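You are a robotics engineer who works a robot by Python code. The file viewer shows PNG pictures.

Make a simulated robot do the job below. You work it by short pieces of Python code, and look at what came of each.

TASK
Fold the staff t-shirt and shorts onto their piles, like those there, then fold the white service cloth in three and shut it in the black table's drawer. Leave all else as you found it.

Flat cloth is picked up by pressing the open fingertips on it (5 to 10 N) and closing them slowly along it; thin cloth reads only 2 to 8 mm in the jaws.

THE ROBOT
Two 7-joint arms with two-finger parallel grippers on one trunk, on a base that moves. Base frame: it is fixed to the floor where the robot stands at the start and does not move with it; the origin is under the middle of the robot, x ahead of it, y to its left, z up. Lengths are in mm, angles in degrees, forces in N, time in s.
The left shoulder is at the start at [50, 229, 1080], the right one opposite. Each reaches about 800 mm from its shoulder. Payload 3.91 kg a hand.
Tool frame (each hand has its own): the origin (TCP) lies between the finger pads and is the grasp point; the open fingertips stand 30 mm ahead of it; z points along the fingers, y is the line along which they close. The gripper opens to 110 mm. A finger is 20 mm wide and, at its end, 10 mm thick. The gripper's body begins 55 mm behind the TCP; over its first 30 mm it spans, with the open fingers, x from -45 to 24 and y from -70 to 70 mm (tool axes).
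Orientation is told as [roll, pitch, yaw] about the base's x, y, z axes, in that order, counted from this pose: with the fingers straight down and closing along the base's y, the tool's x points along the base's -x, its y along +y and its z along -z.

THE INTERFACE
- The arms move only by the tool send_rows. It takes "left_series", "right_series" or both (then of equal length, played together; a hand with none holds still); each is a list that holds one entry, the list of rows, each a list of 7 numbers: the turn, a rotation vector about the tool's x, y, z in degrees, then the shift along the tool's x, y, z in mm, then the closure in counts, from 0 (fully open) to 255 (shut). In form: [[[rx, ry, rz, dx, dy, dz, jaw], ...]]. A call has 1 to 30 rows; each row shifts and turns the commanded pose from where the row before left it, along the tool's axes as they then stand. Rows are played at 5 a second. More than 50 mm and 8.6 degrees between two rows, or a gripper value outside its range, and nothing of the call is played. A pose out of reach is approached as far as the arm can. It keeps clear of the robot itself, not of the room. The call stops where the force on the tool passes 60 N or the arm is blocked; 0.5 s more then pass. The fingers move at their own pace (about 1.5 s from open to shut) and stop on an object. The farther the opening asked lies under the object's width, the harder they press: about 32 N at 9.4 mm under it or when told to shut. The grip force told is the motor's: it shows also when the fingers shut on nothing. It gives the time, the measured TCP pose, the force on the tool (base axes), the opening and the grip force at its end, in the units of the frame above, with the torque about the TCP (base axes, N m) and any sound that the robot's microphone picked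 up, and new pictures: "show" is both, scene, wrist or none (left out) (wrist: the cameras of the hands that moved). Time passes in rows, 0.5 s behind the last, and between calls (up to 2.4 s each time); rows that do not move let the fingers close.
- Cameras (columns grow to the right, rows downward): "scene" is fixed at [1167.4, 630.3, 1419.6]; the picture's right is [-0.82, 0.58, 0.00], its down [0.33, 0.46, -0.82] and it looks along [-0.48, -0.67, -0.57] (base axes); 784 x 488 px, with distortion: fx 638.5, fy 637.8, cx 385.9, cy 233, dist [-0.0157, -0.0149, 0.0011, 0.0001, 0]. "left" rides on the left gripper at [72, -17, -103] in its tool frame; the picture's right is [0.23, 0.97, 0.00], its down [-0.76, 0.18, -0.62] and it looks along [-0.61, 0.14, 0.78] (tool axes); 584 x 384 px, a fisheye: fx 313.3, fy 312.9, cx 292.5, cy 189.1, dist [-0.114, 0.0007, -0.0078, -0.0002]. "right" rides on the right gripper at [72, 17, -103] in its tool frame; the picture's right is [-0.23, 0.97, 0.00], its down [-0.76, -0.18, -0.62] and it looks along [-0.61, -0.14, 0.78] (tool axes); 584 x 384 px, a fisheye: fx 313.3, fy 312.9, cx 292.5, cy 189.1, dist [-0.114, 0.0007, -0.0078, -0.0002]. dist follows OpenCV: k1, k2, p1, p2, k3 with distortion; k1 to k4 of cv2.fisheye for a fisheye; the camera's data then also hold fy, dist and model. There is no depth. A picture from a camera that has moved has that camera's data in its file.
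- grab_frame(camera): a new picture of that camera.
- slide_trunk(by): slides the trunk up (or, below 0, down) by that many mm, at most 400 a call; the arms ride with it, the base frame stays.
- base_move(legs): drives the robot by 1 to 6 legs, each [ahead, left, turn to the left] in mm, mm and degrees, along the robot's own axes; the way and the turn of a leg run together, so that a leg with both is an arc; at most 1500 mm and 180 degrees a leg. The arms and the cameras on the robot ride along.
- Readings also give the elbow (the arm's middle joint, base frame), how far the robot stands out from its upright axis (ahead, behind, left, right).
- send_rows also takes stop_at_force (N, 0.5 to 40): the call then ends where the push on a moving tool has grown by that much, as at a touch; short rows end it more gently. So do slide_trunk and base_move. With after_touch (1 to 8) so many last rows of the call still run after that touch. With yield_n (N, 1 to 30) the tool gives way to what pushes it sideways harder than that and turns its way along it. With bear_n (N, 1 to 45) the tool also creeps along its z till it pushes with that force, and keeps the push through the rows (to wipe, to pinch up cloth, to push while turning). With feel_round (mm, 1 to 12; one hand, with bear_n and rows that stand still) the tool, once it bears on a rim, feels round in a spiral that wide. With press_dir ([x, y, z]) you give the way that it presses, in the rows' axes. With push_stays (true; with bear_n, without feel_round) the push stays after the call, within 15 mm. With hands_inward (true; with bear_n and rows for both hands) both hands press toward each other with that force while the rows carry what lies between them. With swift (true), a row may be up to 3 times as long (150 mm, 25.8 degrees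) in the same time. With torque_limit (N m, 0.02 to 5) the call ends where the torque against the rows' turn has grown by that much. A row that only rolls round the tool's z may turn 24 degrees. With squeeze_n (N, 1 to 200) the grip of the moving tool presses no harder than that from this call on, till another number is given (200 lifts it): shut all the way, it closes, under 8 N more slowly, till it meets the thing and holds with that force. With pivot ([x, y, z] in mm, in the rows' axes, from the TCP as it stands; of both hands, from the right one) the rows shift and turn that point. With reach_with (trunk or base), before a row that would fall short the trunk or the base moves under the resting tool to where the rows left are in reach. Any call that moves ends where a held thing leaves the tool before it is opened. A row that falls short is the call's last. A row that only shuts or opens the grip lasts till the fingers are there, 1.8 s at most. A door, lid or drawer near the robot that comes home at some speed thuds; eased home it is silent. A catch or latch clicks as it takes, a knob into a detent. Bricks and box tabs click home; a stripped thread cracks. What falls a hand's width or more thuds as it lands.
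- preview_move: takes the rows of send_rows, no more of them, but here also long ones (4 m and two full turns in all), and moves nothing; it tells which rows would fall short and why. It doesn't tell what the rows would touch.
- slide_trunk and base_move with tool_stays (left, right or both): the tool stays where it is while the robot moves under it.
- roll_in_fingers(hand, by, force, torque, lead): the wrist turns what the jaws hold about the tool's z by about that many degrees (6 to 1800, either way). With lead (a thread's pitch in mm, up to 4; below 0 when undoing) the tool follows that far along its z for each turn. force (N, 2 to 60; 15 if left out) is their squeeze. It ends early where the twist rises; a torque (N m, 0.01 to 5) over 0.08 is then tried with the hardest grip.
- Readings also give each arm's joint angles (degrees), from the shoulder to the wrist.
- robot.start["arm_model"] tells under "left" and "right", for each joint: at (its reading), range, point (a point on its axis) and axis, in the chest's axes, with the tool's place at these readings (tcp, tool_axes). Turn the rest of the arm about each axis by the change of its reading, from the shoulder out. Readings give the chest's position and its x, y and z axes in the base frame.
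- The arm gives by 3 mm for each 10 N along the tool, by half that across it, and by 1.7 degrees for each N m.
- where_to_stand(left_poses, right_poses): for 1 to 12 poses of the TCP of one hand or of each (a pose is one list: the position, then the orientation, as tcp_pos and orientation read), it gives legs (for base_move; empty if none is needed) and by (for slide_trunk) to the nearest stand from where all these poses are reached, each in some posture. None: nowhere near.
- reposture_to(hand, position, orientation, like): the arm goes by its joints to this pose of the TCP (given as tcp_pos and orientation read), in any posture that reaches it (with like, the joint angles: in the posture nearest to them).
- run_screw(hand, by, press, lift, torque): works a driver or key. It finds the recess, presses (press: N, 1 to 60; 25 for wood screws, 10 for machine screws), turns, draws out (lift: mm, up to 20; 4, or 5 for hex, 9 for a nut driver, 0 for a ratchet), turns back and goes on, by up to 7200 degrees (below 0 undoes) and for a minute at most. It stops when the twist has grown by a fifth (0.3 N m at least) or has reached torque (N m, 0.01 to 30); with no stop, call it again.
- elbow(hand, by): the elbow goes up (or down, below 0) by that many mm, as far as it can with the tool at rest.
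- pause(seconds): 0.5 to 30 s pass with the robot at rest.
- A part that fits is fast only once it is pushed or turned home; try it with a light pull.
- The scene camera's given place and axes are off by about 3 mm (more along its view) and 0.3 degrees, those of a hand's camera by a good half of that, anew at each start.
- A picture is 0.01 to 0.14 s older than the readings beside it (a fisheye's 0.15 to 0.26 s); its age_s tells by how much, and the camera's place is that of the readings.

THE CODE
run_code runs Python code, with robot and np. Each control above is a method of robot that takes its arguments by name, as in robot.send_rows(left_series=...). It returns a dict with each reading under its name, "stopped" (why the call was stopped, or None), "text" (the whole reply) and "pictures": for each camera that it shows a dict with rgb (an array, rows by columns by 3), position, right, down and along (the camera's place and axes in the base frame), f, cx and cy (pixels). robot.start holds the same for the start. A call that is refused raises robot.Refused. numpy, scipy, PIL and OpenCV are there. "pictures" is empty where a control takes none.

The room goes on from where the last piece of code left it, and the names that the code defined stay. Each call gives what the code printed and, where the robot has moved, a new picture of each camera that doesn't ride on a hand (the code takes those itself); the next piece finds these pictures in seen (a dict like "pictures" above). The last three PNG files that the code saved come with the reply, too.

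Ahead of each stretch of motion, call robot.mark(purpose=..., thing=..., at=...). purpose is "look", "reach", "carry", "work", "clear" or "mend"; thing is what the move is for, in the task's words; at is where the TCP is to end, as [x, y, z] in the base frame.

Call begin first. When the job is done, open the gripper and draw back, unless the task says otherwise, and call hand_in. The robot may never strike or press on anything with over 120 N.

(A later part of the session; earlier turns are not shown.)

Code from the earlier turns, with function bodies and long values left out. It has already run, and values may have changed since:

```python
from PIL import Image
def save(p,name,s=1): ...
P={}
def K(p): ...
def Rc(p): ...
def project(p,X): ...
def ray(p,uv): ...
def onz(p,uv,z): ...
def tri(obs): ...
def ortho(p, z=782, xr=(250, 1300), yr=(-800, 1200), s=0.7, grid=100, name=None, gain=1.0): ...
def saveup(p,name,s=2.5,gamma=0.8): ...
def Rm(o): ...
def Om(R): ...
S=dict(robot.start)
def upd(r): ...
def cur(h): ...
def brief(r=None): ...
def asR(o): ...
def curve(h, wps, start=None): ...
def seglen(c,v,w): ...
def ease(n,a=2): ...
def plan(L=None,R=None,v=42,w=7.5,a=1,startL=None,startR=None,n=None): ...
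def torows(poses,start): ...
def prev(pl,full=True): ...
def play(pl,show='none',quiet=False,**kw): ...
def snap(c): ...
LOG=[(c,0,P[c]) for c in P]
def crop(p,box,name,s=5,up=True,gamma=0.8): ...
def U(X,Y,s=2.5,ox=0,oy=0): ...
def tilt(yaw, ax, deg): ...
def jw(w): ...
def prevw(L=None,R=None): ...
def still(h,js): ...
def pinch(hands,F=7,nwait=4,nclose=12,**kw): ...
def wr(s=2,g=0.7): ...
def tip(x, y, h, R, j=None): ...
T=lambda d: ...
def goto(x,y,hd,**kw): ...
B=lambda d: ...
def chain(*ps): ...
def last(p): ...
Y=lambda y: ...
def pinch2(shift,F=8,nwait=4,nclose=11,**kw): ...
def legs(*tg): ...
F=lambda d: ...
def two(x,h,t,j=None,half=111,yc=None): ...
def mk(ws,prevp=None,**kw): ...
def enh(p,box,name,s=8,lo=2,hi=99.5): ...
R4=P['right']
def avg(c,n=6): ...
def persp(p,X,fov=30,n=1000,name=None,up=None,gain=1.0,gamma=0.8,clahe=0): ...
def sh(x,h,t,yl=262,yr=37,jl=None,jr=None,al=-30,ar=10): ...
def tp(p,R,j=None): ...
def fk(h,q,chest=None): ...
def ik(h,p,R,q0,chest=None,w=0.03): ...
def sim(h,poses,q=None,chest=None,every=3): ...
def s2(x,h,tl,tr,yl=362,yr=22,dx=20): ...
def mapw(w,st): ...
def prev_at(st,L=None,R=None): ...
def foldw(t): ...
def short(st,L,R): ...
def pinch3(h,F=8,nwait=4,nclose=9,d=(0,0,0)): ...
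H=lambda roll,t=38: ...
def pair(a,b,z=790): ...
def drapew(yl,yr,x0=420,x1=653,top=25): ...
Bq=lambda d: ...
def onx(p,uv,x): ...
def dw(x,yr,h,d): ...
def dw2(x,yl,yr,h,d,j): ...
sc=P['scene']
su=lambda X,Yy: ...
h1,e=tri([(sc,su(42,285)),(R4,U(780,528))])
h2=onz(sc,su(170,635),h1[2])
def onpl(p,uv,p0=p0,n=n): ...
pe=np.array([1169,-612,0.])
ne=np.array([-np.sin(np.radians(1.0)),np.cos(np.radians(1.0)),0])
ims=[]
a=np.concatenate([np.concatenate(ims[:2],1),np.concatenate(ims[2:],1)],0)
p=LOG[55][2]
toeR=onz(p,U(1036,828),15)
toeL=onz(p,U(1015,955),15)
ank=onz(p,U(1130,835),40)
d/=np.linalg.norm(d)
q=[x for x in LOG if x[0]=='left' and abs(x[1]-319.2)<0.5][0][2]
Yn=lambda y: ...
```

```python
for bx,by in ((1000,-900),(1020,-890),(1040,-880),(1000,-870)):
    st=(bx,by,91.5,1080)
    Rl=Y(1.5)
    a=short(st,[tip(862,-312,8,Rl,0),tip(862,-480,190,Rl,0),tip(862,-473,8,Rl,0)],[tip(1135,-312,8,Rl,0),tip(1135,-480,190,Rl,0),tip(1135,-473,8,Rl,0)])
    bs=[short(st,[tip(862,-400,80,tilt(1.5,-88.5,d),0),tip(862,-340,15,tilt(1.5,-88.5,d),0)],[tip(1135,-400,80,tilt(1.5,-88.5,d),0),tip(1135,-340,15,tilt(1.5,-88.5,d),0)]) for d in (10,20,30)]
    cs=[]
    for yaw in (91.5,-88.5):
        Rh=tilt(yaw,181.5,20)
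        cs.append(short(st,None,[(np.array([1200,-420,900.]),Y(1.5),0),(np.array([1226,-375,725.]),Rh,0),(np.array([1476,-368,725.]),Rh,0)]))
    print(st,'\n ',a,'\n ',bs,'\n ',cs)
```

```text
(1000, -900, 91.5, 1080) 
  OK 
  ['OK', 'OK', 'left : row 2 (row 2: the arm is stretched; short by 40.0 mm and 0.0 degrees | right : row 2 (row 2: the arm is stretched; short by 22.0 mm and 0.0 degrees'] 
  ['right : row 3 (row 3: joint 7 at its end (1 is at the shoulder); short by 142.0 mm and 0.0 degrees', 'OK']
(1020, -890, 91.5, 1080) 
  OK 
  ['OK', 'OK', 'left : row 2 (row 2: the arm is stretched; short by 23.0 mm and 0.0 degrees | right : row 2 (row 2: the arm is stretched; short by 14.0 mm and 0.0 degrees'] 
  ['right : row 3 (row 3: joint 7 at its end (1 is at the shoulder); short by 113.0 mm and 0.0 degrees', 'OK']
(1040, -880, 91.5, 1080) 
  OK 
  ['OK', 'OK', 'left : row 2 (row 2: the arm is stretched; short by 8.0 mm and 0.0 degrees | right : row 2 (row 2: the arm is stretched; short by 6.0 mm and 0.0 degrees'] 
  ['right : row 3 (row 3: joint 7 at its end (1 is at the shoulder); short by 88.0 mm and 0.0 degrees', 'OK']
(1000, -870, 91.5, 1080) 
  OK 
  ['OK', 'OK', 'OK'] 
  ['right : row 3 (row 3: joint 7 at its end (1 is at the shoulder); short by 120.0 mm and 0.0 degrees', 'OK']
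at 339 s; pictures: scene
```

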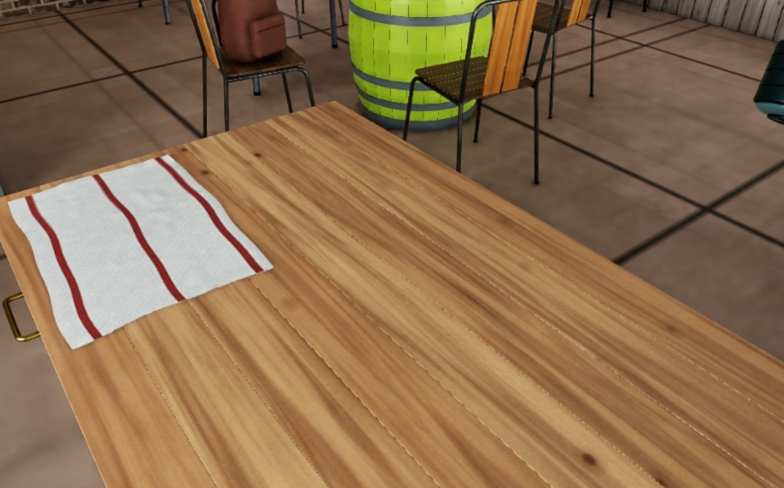

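```python
sc=P['scene']
for nm,uv in [('chairA1',(537,183)),('chairA2',(459,172)),('chairA3',(475,142)),('barrel',(415,131)),('chairB1',(553,118)),('bag chair',(257,95)),('x',(592,96))]:
    print(nm,onz(sc,uv,0).round())
for nm,uv in [('bag chair leg top',(304,70)),('leg top2',(226,78))]:
    print(nm,onz(sc,uv,440).round())
tg=[(90,-680,1.5),(405,-995,91.5),(1000,-900,91.5)]
print(legs(*tg))
ortho(sc,z=0,xr=(-1600,1600),yr=(-2800,0),s=0.35,grid=200,name='o.png',gain=1.5)
```

```text
chairA1 [-793. -978.    0.]
chairA2 [ -576. -1253.     0.]
chairA3 [ -840. -1439.     0.]
barrel [ -674. -1709.     0.]
chairB1 [-1370. -1412.     0.]
bag chair [ -226. -2608.     0.]
x [-1780. -1491.     0.]
bag chair leg top [  -82. -1739.   440.]
leg top2 [  230. -1848.   440.]
[[-122.8, -1460.0, -0.4], [-13.0, -494.6, 90.0], [79.4, -597.3, 0.0]]
at 339 s; pictures: o.png
```

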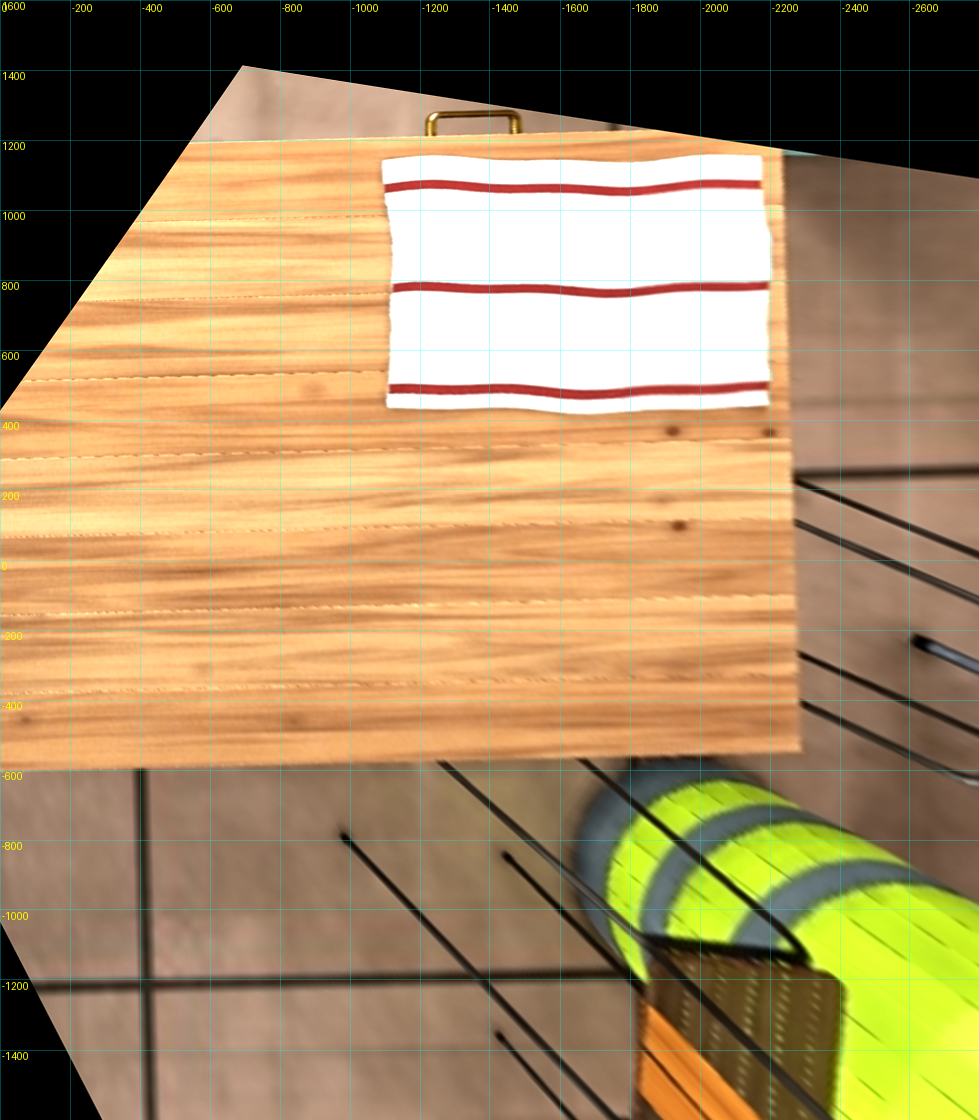

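```python
robot.mark(purpose='reach',thing='white service cloth',at=[865,-473,815])
r=upd(robot.base_move(legs=legs((100,-680,1.5),(405,-985,91.5),(1000,-888,91.5)))); brief(r)
l=avg('left',4); r_=avg('right',4)
a=np.concatenate([l['rgb'][::-1,::-1],r_['rgb'][::-1,::-1]],1)
Image.fromarray((255*(a/255.)**0.8).astype(np.uint8)).resize((1752,576),Image.LANCZOS).save('w.png')
Image.fromarray(np.concatenate([np.array(ortho(q,z=782,xr=(780,1280),yr=(-700,-100),s=1.4,grid=50,gain=1.0)) for q in (l,r_)],1)).save('o.png')
```

```text
t 362.8 stopped: stopped in leg 3: the robot was blocked (the scanner: something stands in the base's way); the commanded pose is now the measured one base [624.6, -943.6, 91.6] chest [619.5, -947.7, 1081.2]
  left [409.6, -553.5, 1069.0] [0.0, 0.0, 39.4] F [0.0, 0.1, -0.7] w 70.0 g 0.0 q [126.4, 47.8, -101.8, 107.7, 117.6, -97.8, 7.3] el [169.9, -724.5, 1211.6]
  right [761.6, -579.7, 1068.4] [0.2, -0.3, 79.4] F [-1.3, -0.6, 0.2] w 68.9 g 0.0 q [112.5, 42.8, -81.8, 113.3, -65.1, 103.9, -93.1] el [1036.8, -668.5, 1176.3]
  > stops so far: 2
  > stopped in leg 3: the robot was blocked (the scanner: something stands in the base's way); the commanded pose is now the measured one
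at 363 s; pictures: scene, w.png, o.png
```

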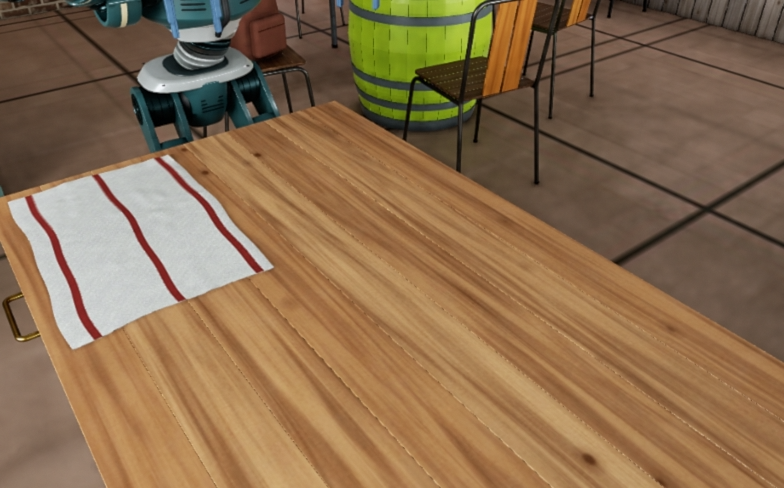

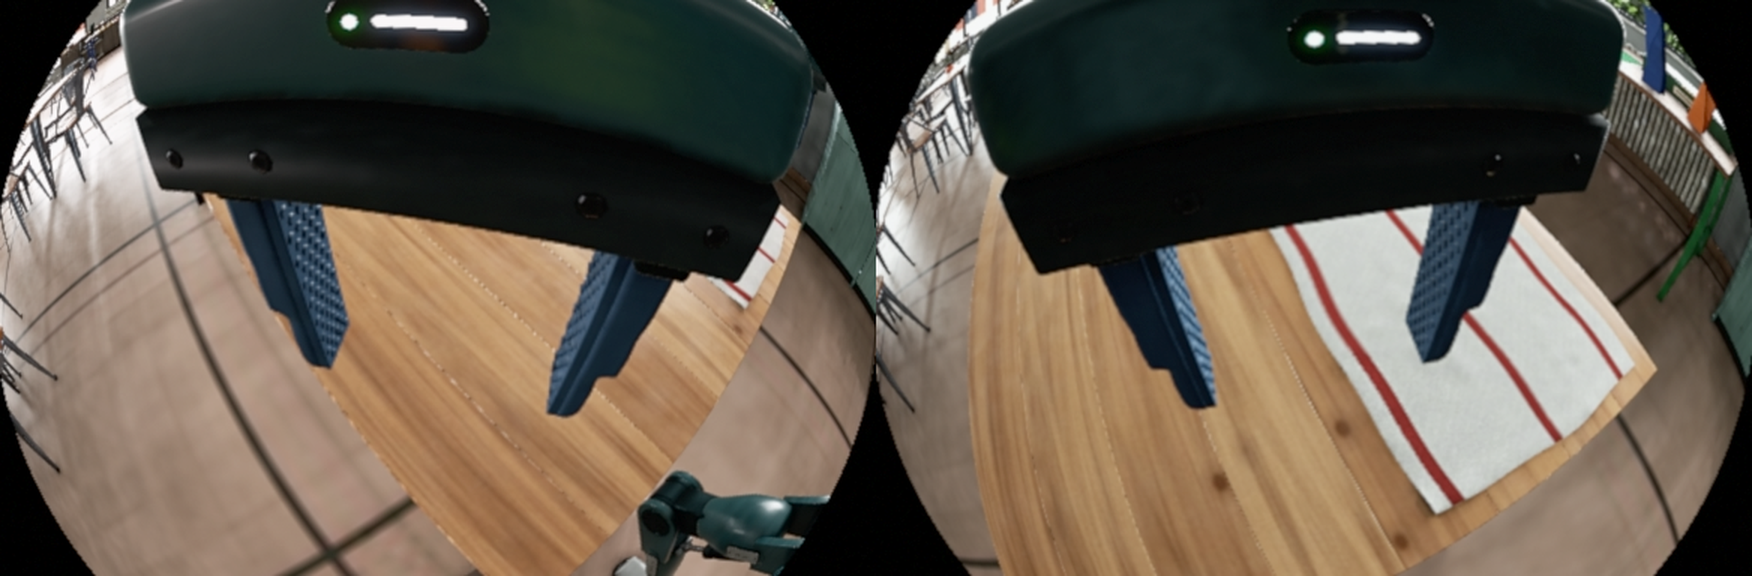

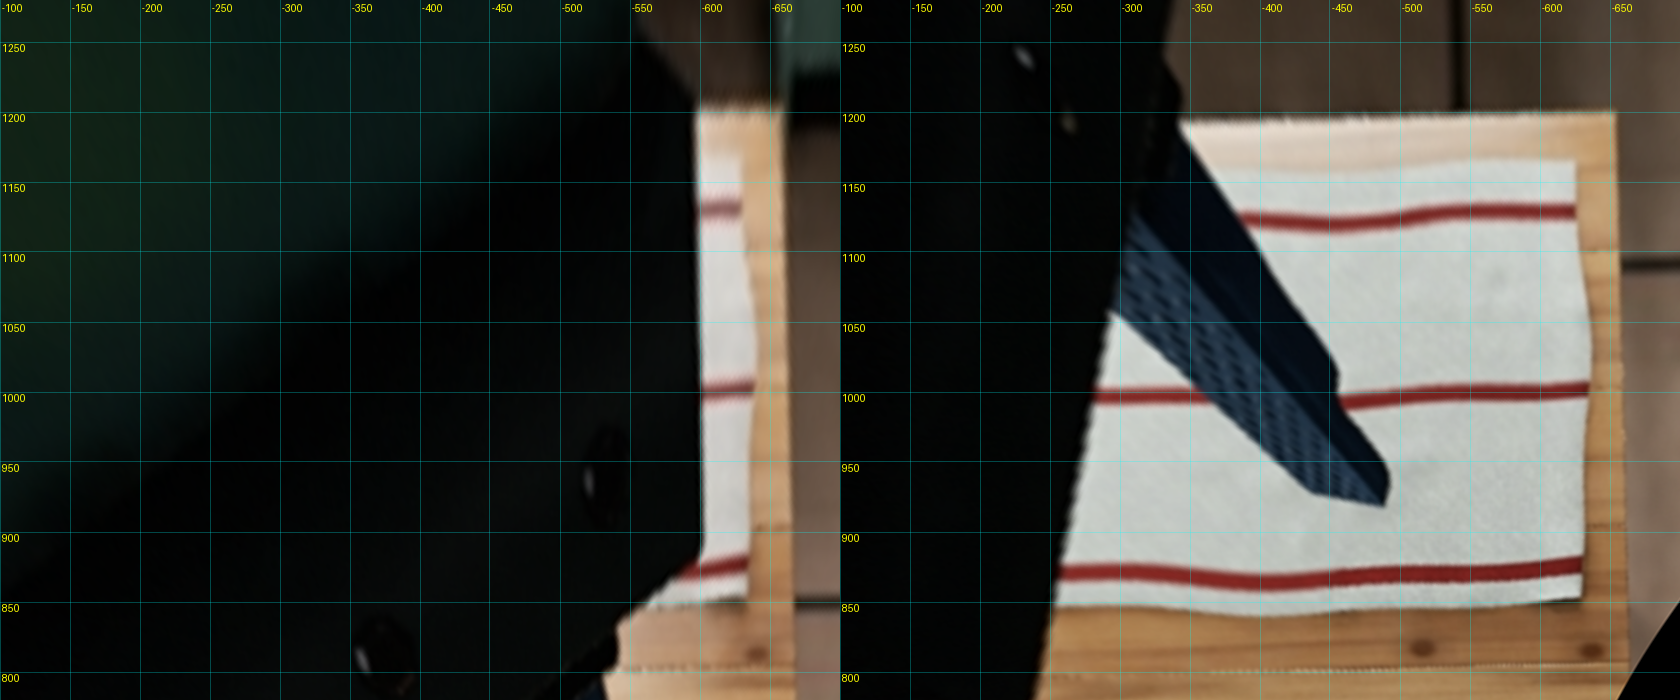

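```python
for bx,by in ((1005,-942),):
    st=(bx,by,91.5,1080)
    Rl=Y(0.5)
    a=short(st,[tip(870,-470,8,Rl,0),tip(870,-310,170,Rl,0),tip(870,-308,8,Rl,0)],[tip(1135,-470,8,Rl,0),tip(1135,-310,170,Rl,0),tip(1135,-308,8,Rl,0)])
    bs=[short(st,[tip(870,-400,80,tilt(0.5,90.5,d),0),tip(870,-470,15,tilt(0.5,90.5,d),0)],[tip(1135,-400,80,tilt(0.5,90.5,d),0),tip(1135,-470,15,tilt(0.5,90.5,d),0)]) for d in (20,30,36)]
    cs=[]
    for d in (20,30):
        Rh=tilt(-88.5,181.5,d)
        cs.append(short(st,None,[(np.array([1200,-420,900.]),Y(1.5),0),(np.array([1226,-375,725.]),Rh,0),(np.array([1476,-368,725.]),Rh,0)]))
    print(st,'\n ',a,'\n ',bs,'\n ',cs)
```

```text
(1005, -942, 91.5, 1080) 
  OK 
  ['OK', 'OK', 'OK'] 
  ['right : row 3 (row 3: the arm is stretched; short by 49.0 mm and 0.0 degrees', 'right : row 3 (row 3: joint 4 at its end (1 is at the shoulder); short by 88.0 mm and 0.0 degrees']
at 363 s; pictures: scene
```

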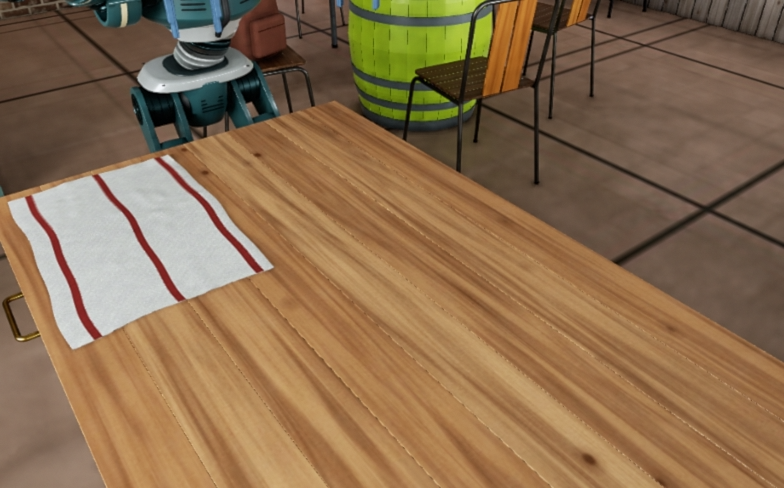

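```python
robot.mark(purpose='reach',thing='white service cloth',at=[870,-470,815])
r=upd(robot.base_move(legs=legs((1015,-943,91.5)))); brief(r)
l=avg('left',4); r_=avg('right',4)
a=np.concatenate([l['rgb'][::-1,::-1],r_['rgb'][::-1,::-1]],1)
Image.fromarray((255*(a/255.)**0.8).astype(np.uint8)).resize((1752,576),Image.LANCZOS).save('w.png')
Image.fromarray(np.concatenate([np.array(ortho(q,z=782,xr=(780,1280),yr=(-700,-100),s=1.4,grid=50,gain=1.0)) for q in (l,r_)],1)).save('o.png')
```

```text
t 366.6 stopped: None base [1004.1, -944.5, 91.5] chest [1005.1, -947.9, 1080.3]
  left [794.7, -554.8, 1068.6] [0.2, 0.2, 39.5] F [-0.1, 0.1, -0.2] w 70.0 g 0.0 q [126.4, 47.8, -101.8, 107.7, 117.6, -97.8, 7.3] el [553.2, -727.9, 1210.1]
  right [1146.1, -580.3, 1067.8] [0.3, -0.2, 79.4] F [-0.4, 0.2, -0.3] w 68.9 g 0.1 q [112.5, 42.8, -81.8, 113.3, -65.1, 103.9, -93.1] el [1420.2, -666.0, 1175.6]
  > stops so far: 2
at 367 s; pictures: scene, w.png, o.png
```

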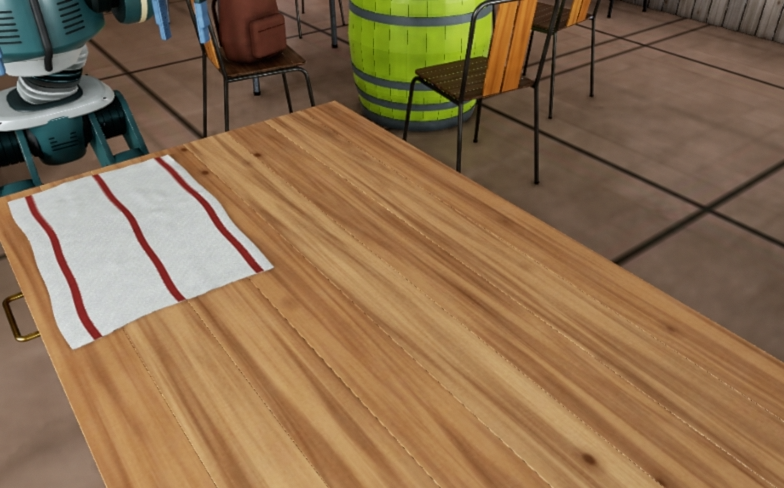

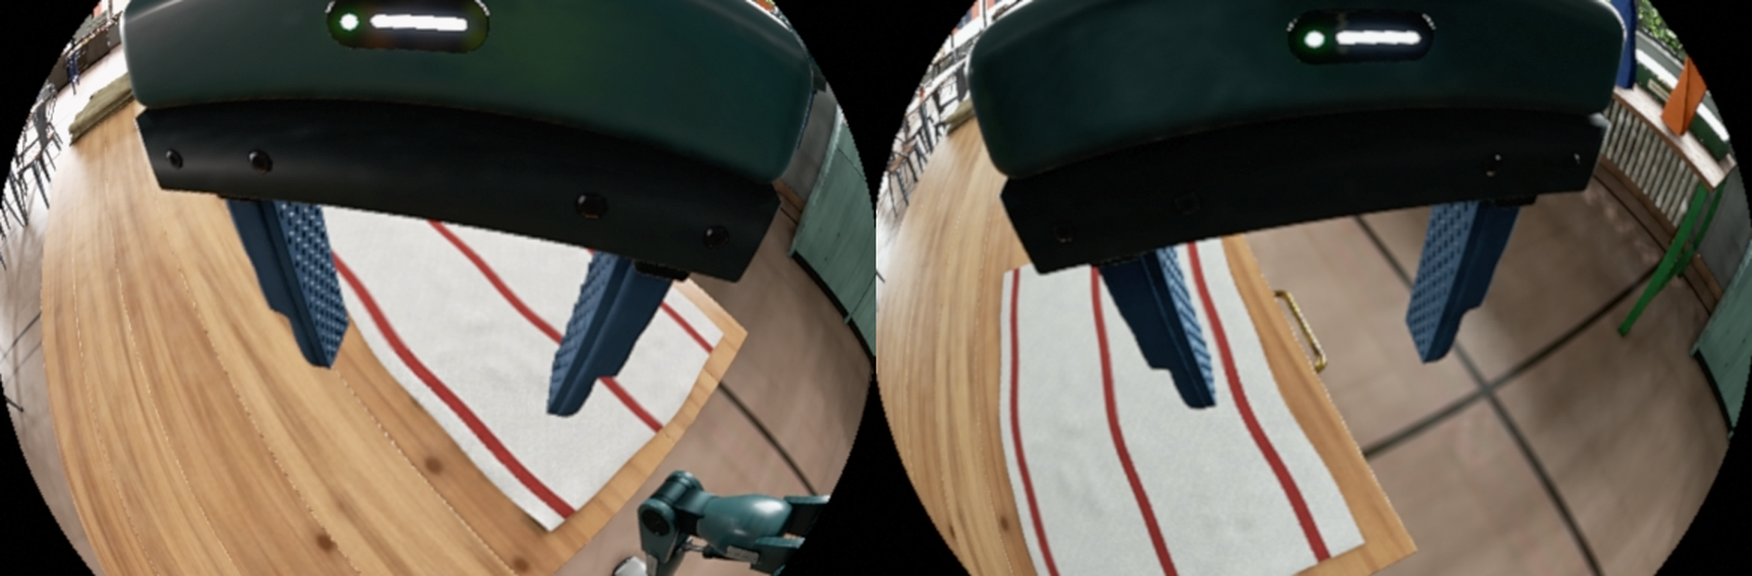

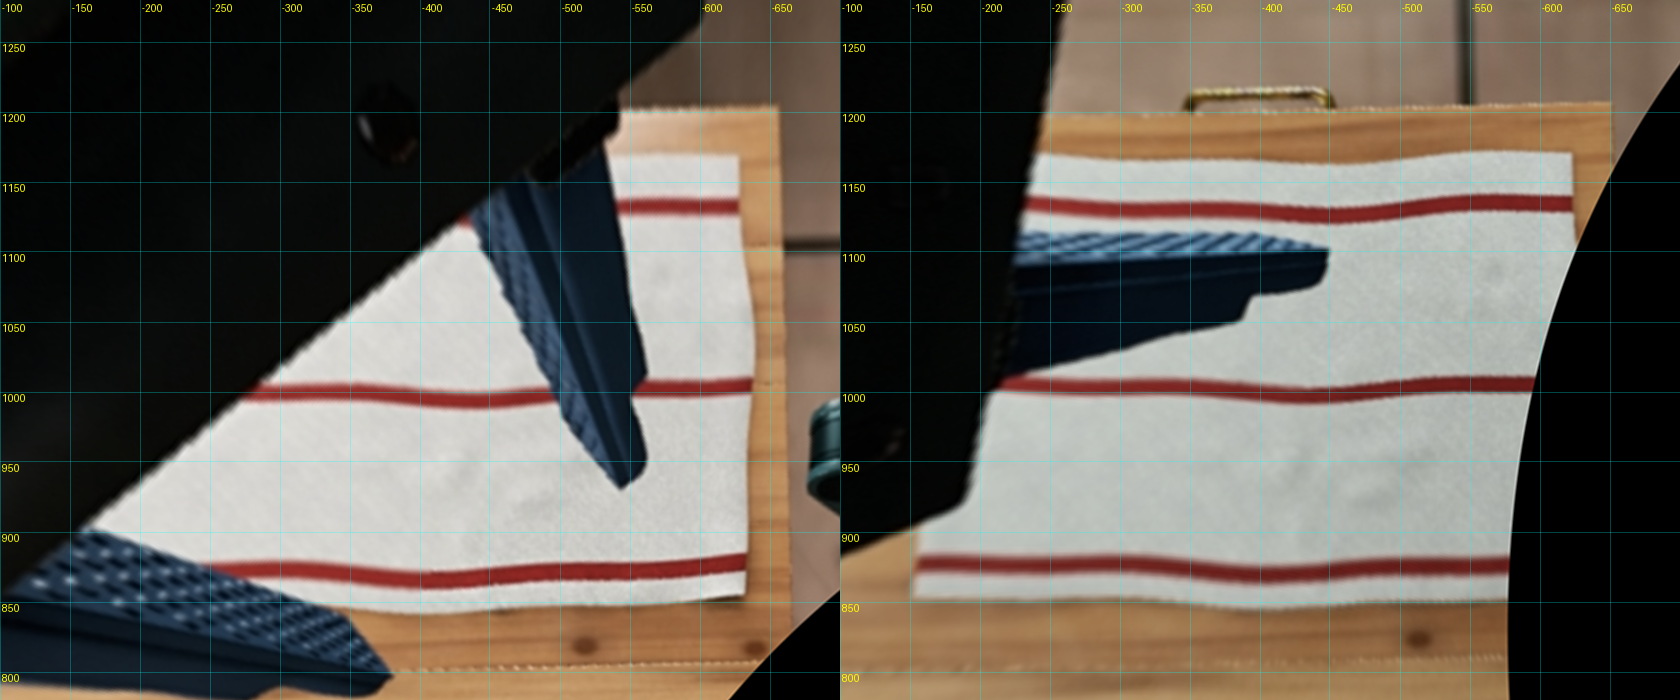

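```python
Rl=Y(1.5); j=jw(64)
Lw=[tip(858,-488,110,Y(10),j),tip(873,-475,40,Rl,j),tip(873,-475,6,Rl,j)]
Rw=[tip(1140,-485,110,Y(18),j),tip(1138,-468,40,Rl,j),tip(1138,-468,6,Rl,j)]
pl=plan(L=Lw,R=Rw,v=40)
print(len(pl['left']))
rr=prev(pl)
if 'every row' in rr['text']:
    robot.mark(purpose='reach',thing='white service cloth (first fold line)',at=[873,-475,811])
    r=play(pl)
    if not r['stopped']:
        pinch2({'left':[0,0.5,0],'right':[0,0.5,0]},F=8,nwait=4,nclose=10)
    wr(1.6,0.9)
```

```text
13
every row is in reach
t 369.7 stopped: None base [1004.0, -944.5, 91.5] chest [1003.8, -947.2, 1081.1]
  left [873.0, -475.6, 816.5] [-0.2, 0.1, 1.6] F [0.4, -0.1, -0.9] w 64.5 g 0.1 q [95.5, 29.1, -111.0, 93.6, 94.0, -71.6, -27.0] el [633.9, -629.1, 1101.2]
  right [1136.6, -467.0, 816.2] [0.0, 0.0, 1.2] F [-0.4, -0.3, -0.1] w 63.6 g 0.1 q [89.9, 34.5, -103.4, 94.8, -91.2, 76.6, -29.4] el [1383.5, -623.3, 1077.7]
  > left joints allow a turn about the tool's z of: [140.0, -200.0]
  > right joints allow a turn about the tool's z of: [200.0, -140.0]
  > stops so far: 2
t 375.0 stopped: None base [1004.0, -944.5, 91.5] chest [1003.2, -949.2, 1080.8]
  left [873.2, -475.7, 811.3] [0.3, -0.2, 1.4] F [0.3, 1.7, 6.5] w 2.4 g 24.9 q [94.6, 29.3, -110.9, 93.6, 92.8, -70.8, -26.7] el [634.1, -628.2, 1097.2]
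  right [1136.1, -466.7, 810.1] [0.5, 0.0, 1.4] F [-0.7, 0.1, 9.7] w 2.6 g 30.5 q [89.3, 34.2, -103.5, 94.6, -92.2, 76.1, -29.2] el [1382.8, -622.1, 1070.8]
  > left joints allow a turn about the tool's z of: [140.0, -200.0]
  > right joints allow a turn about the tool's z of: [200.0, -140.0]
  > stops so far: 2
at 375 s; pictures: scene, l.png, r.png
```

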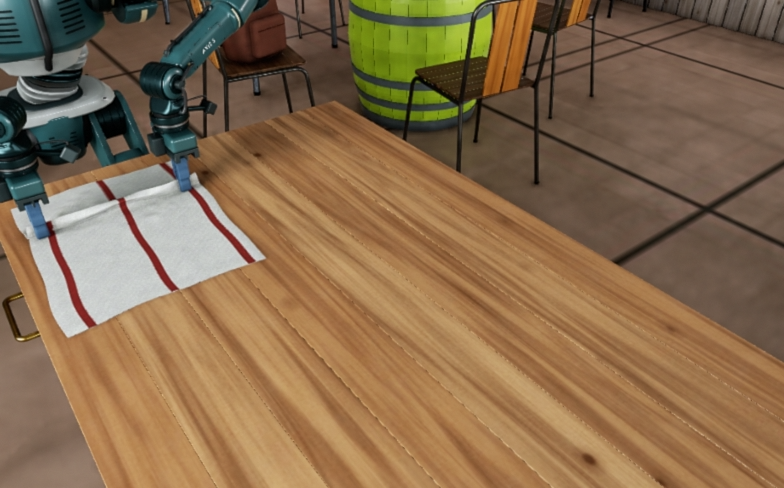

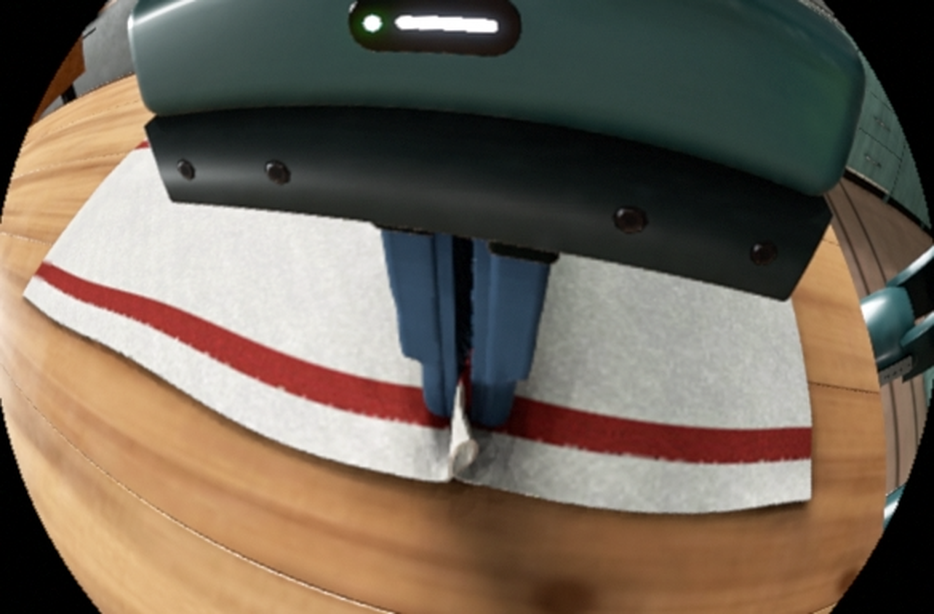

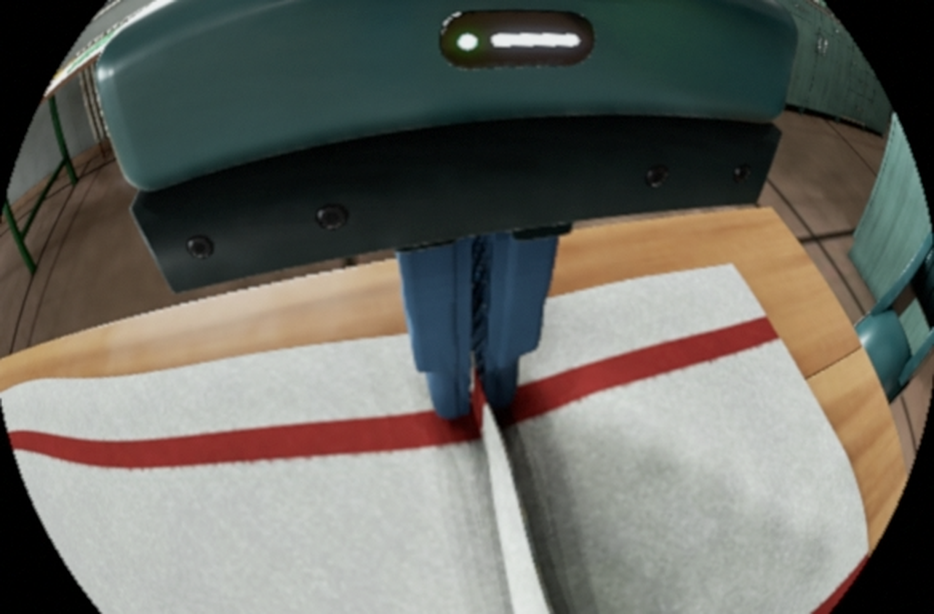

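```python
l=P['left']; r_=P['right']
print('L near',onz(l,U(810,445,1.6),781).round(),'far',onz(l,U(40,268,1.6),781).round())
print('R near',onz(r_,U(772,328,1.6),781).round(),'far',onz(r_,U(8,440,1.6),781).round())
sc=avg('scene',4)
ortho(sc,z=782,xr=(780,1280),yr=(-720,-60),s=1.6,grid=50,name='o.png',gain=1.1)
```

```text
L near [ 876. -604.  781.] far [ 872. -188.  781.]
R near [1132. -592.  781.] far [1133. -217.  781.]
at 375 s; pictures: o.png
```

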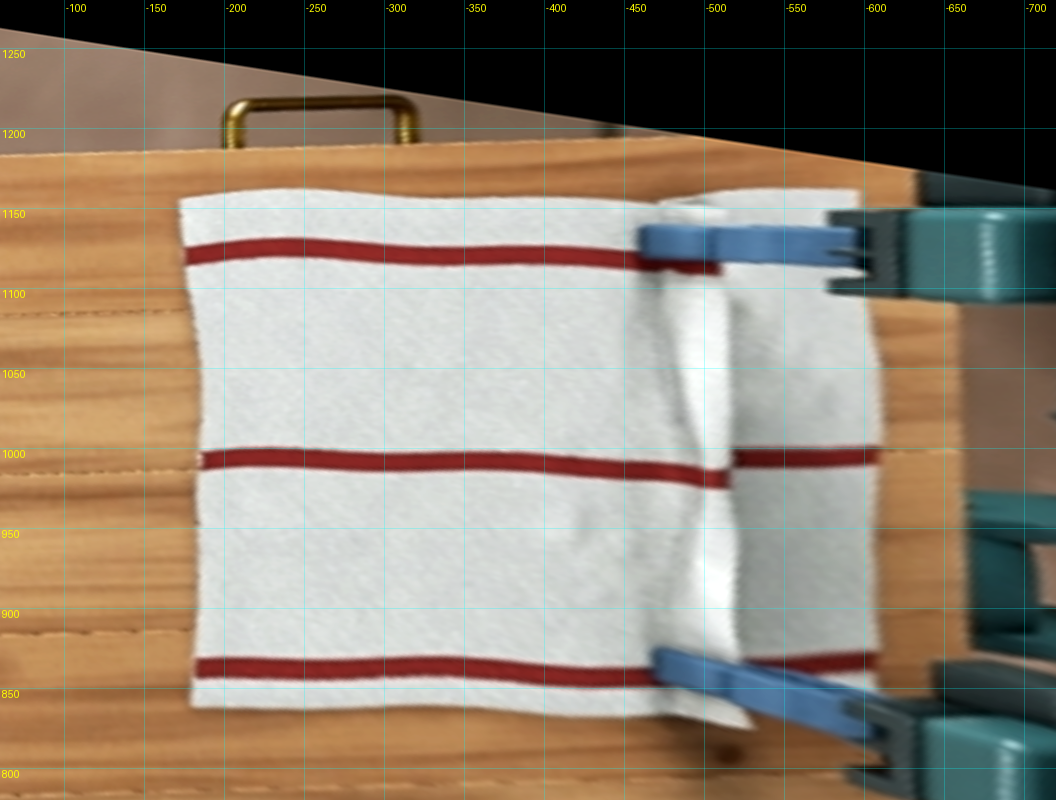

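```python
A=lambda d: tilt(1.5,91.5,d)
def cw(y,h,d,j=255,sp=0): return (tip(872.5-sp,y-4,h,A(d),j),tip(1136.5+sp,y+4,h,A(d),j))
p1=mk([cw(-455,45,0),cw(-410,115,2),cw(-358,152,5)],v=28)
p2=mk([cw(-376,130,11),cw(-432,74,24),cw(-482,28,33),cw(-512,13,34)],p1,v=20,w=5)
pl=chain(p1,p2); print(len(p1['left']),len(p2['left']))
rr=prev(pl)
if 'every row' in rr['text']:
    robot.mark(purpose='work',thing='white service cloth (first fold)',at=[873,-533,818])
    play(p1); wr(1.6,0.9)
    p=avg('scene',3); Image.fromarray(p['rgb'][20:360,0:340]).resize((1020,1020),Image.LANCZOS).save('s.png')
```

```text
8 13
every row is in reach
t 377.1 stopped: None base [1004.0, -944.6, 91.5] chest [1003.8, -948.6, 1081.6]
  left [871.2, -362.8, 957.1] [4.4, 0.4, 1.4] F [0.8, 0.7, -0.3] w 2.4 g 25.1 q [103.2, 18.5, -101.7, 63.4, 101.2, -86.1, -46.3] el [686.5, -611.1, 1144.0]
  right [1136.4, -356.5, 958.1] [4.6, -0.2, 1.7] F [-0.4, -0.3, -0.3] w 2.7 g 31.1 q [100.1, 23.4, -95.4, 66.0, -84.1, 89.2, -48.1] el [1332.5, -602.2, 1130.0]
  > left joints allow a turn about the tool's z of: [120.0, -220.0]
  > right joints allow a turn about the tool's z of: [220.0, -120.0]
  > stops so far: 2
at 378 s; pictures: scene, l.png, r.png, s.png
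```

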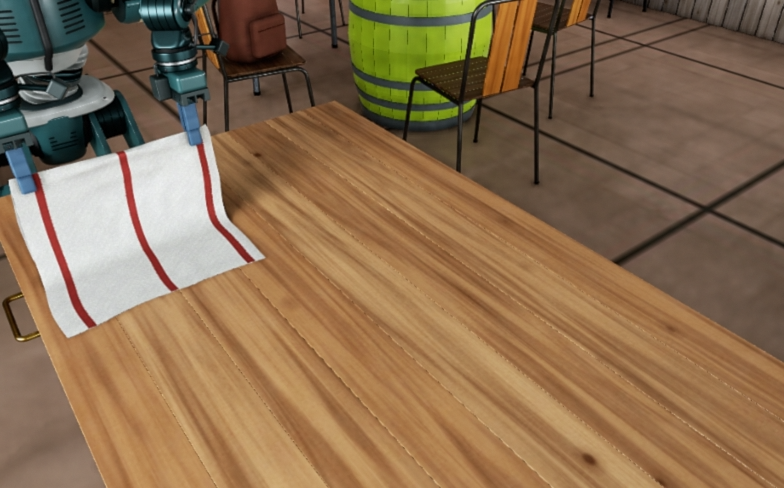

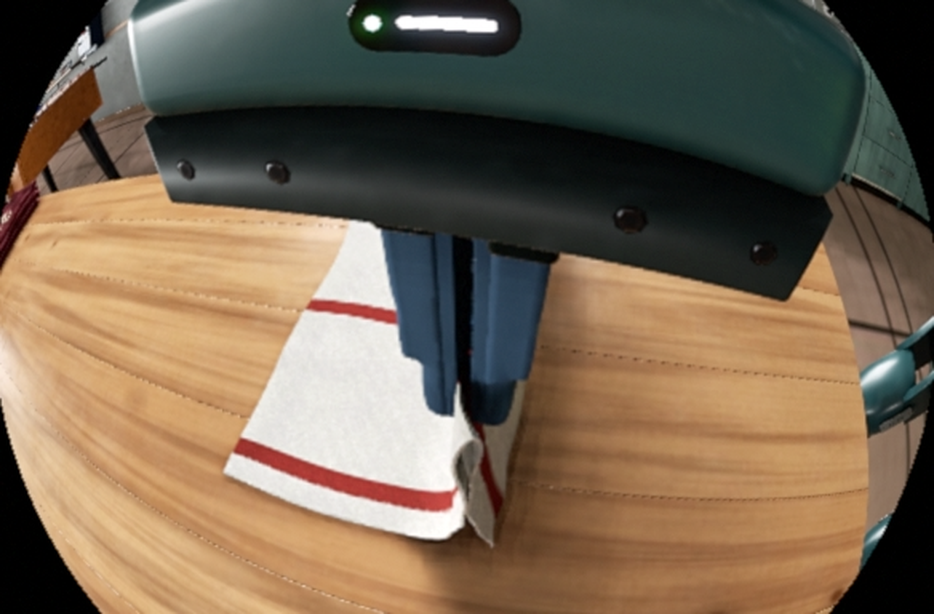

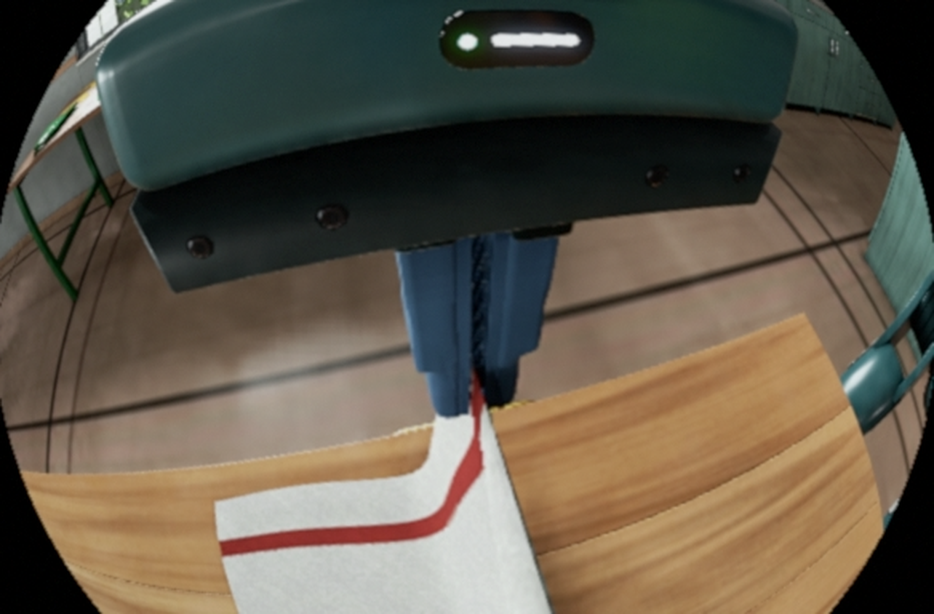

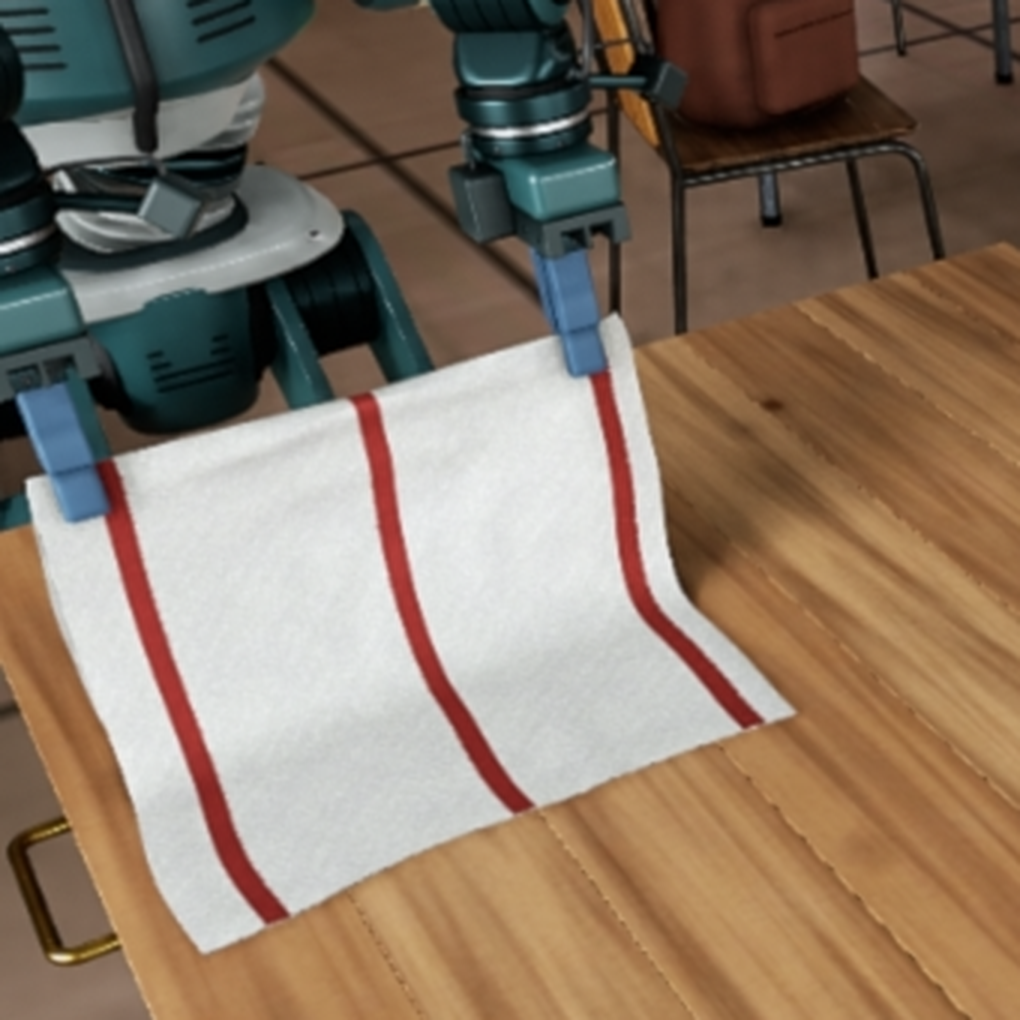

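```python
play(p2); wr(1.6,0.9)
sc=avg('scene',4)
ortho(sc,z=784,xr=(780,1280),yr=(-720,-60),s=1.6,grid=50,name='o.png',gain=1.1)
```

```text
t 383.1 stopped: None base [1004.0, -944.5, 91.5] chest [1002.7, -949.2, 1081.0]
  left [874.9, -533.2, 816.8] [34.3, -0.6, 1.9] F [0.1, 1.0, 1.1] w 2.4 g 24.6 q [96.1, 34.9, -120.1, 127.9, 41.1, -72.6, 18.1] el [605.1, -647.3, 1100.3]
  right [1136.4, -524.9, 817.5] [33.5, 0.2, 1.4] F [0.5, 0.7, 0.9] w 2.7 g 30.7 q [88.9, 43.2, -112.1, 129.2, -140.6, 74.9, 8.5] el [1424.9, -649.6, 1068.5]
  > left joints allow a turn about the tool's z of: [210.0, -240.0]
  > right joints allow a turn about the tool's z of: [210.0, -210.0]
  > stops so far: 2
at 383 s; pictures: scene, l.png, r.png, o.png
```

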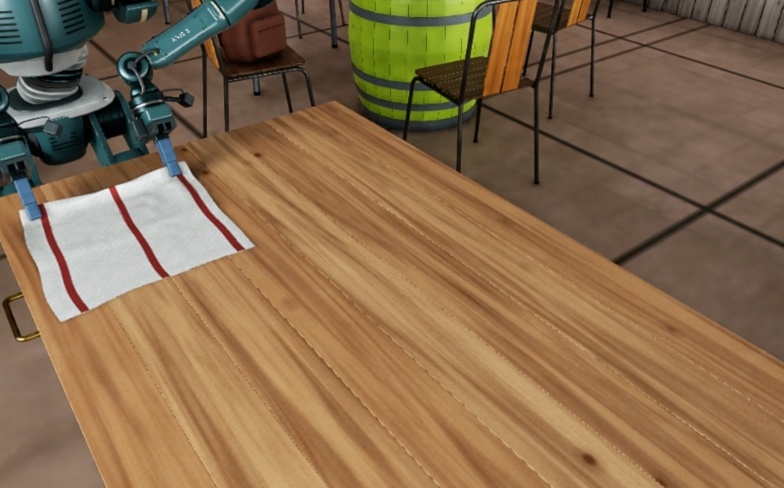

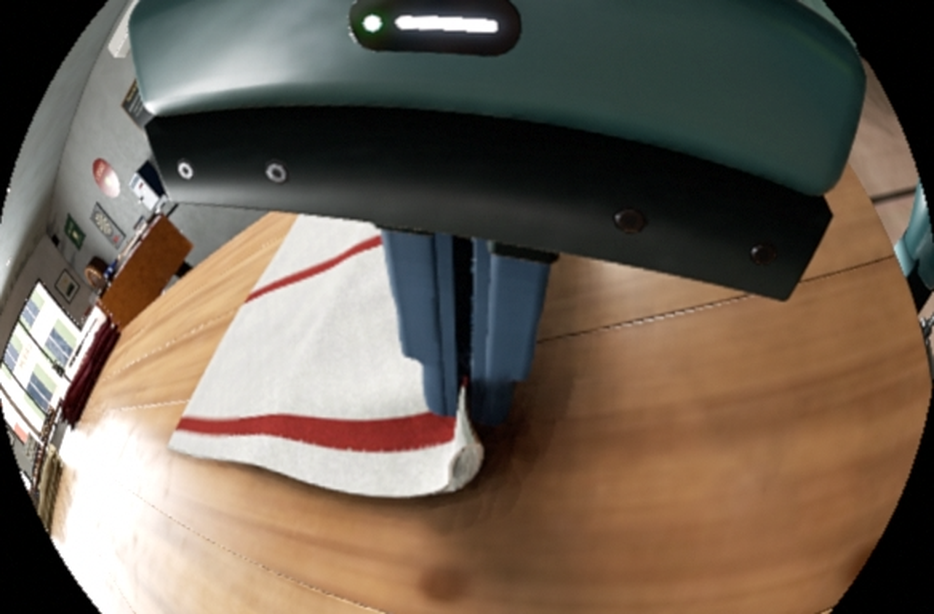

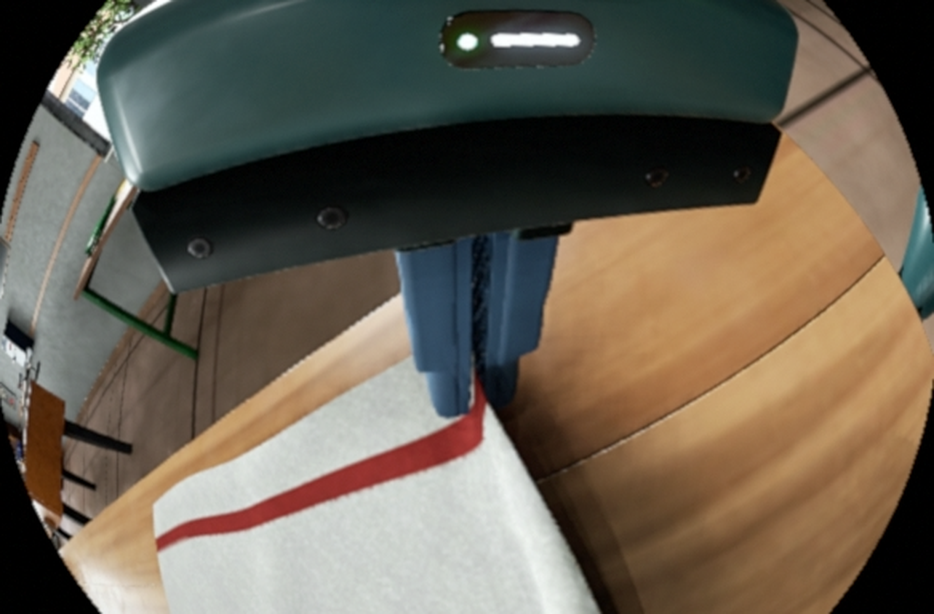

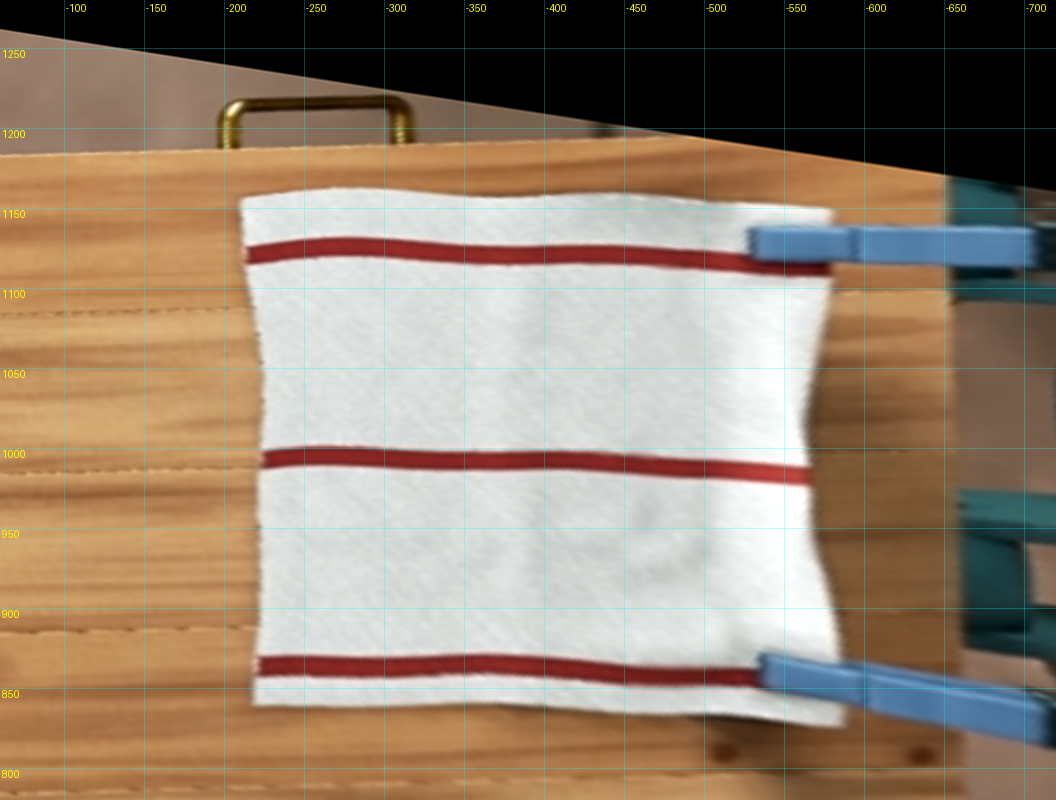

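```python
p1=mk([cw(-513,17,34,jw(22))],n=3)
p2=mk([cw(-514,18,34,jw(22),26),cw(-512,26,31,jw(26),50),cw(-455,72,14,jw(52),38),cw(-384,62,0,jw(68),0)],p1,v=32)
pl=chain(p1,p2); print(len(p2['left']))
rr=prev(pl)
if 'every row' in rr['text']:
    robot.mark(purpose='reach',thing='white service cloth (second fold line)',at=[873,-385,872])
    play(pl); wr(1.6,0.9)
    sc=avg('scene',4)
    ortho(sc,z=786,xr=(780,1280),yr=(-720,-60),s=1.6,grid=50,name='o.png',gain=1.1)
```

```text
8
every row is in reach
t 385.7 stopped: None base [1004.0, -944.6, 91.5] chest [1002.7, -949.2, 1081.2]
  left [873.9, -386.8, 872.3] [-0.3, 0.2, 1.3] F [-0.6, -0.3, 0.3] w 68.3 g 0.1 q [99.2, 19.2, -110.4, 68.2, 104.8, -77.7, -44.4] el [680.6, -609.7, 1122.8]
  right [1136.4, -380.9, 872.2] [0.0, 0.0, 1.7] F [-0.5, 0.0, 0.8] w 68.2 g 0.2 q [95.2, 24.7, -102.8, 70.4, -82.0, 81.5, -45.7] el [1335.6, -601.9, 1103.5]
  > left joints allow a turn about the tool's z of: [130.0, -230.0]
  > right joints allow a turn about the tool's z of: [220.0, -120.0]
  > stops so far: 2
at 386 s; pictures: scene, l.png, r.png, o.png
```

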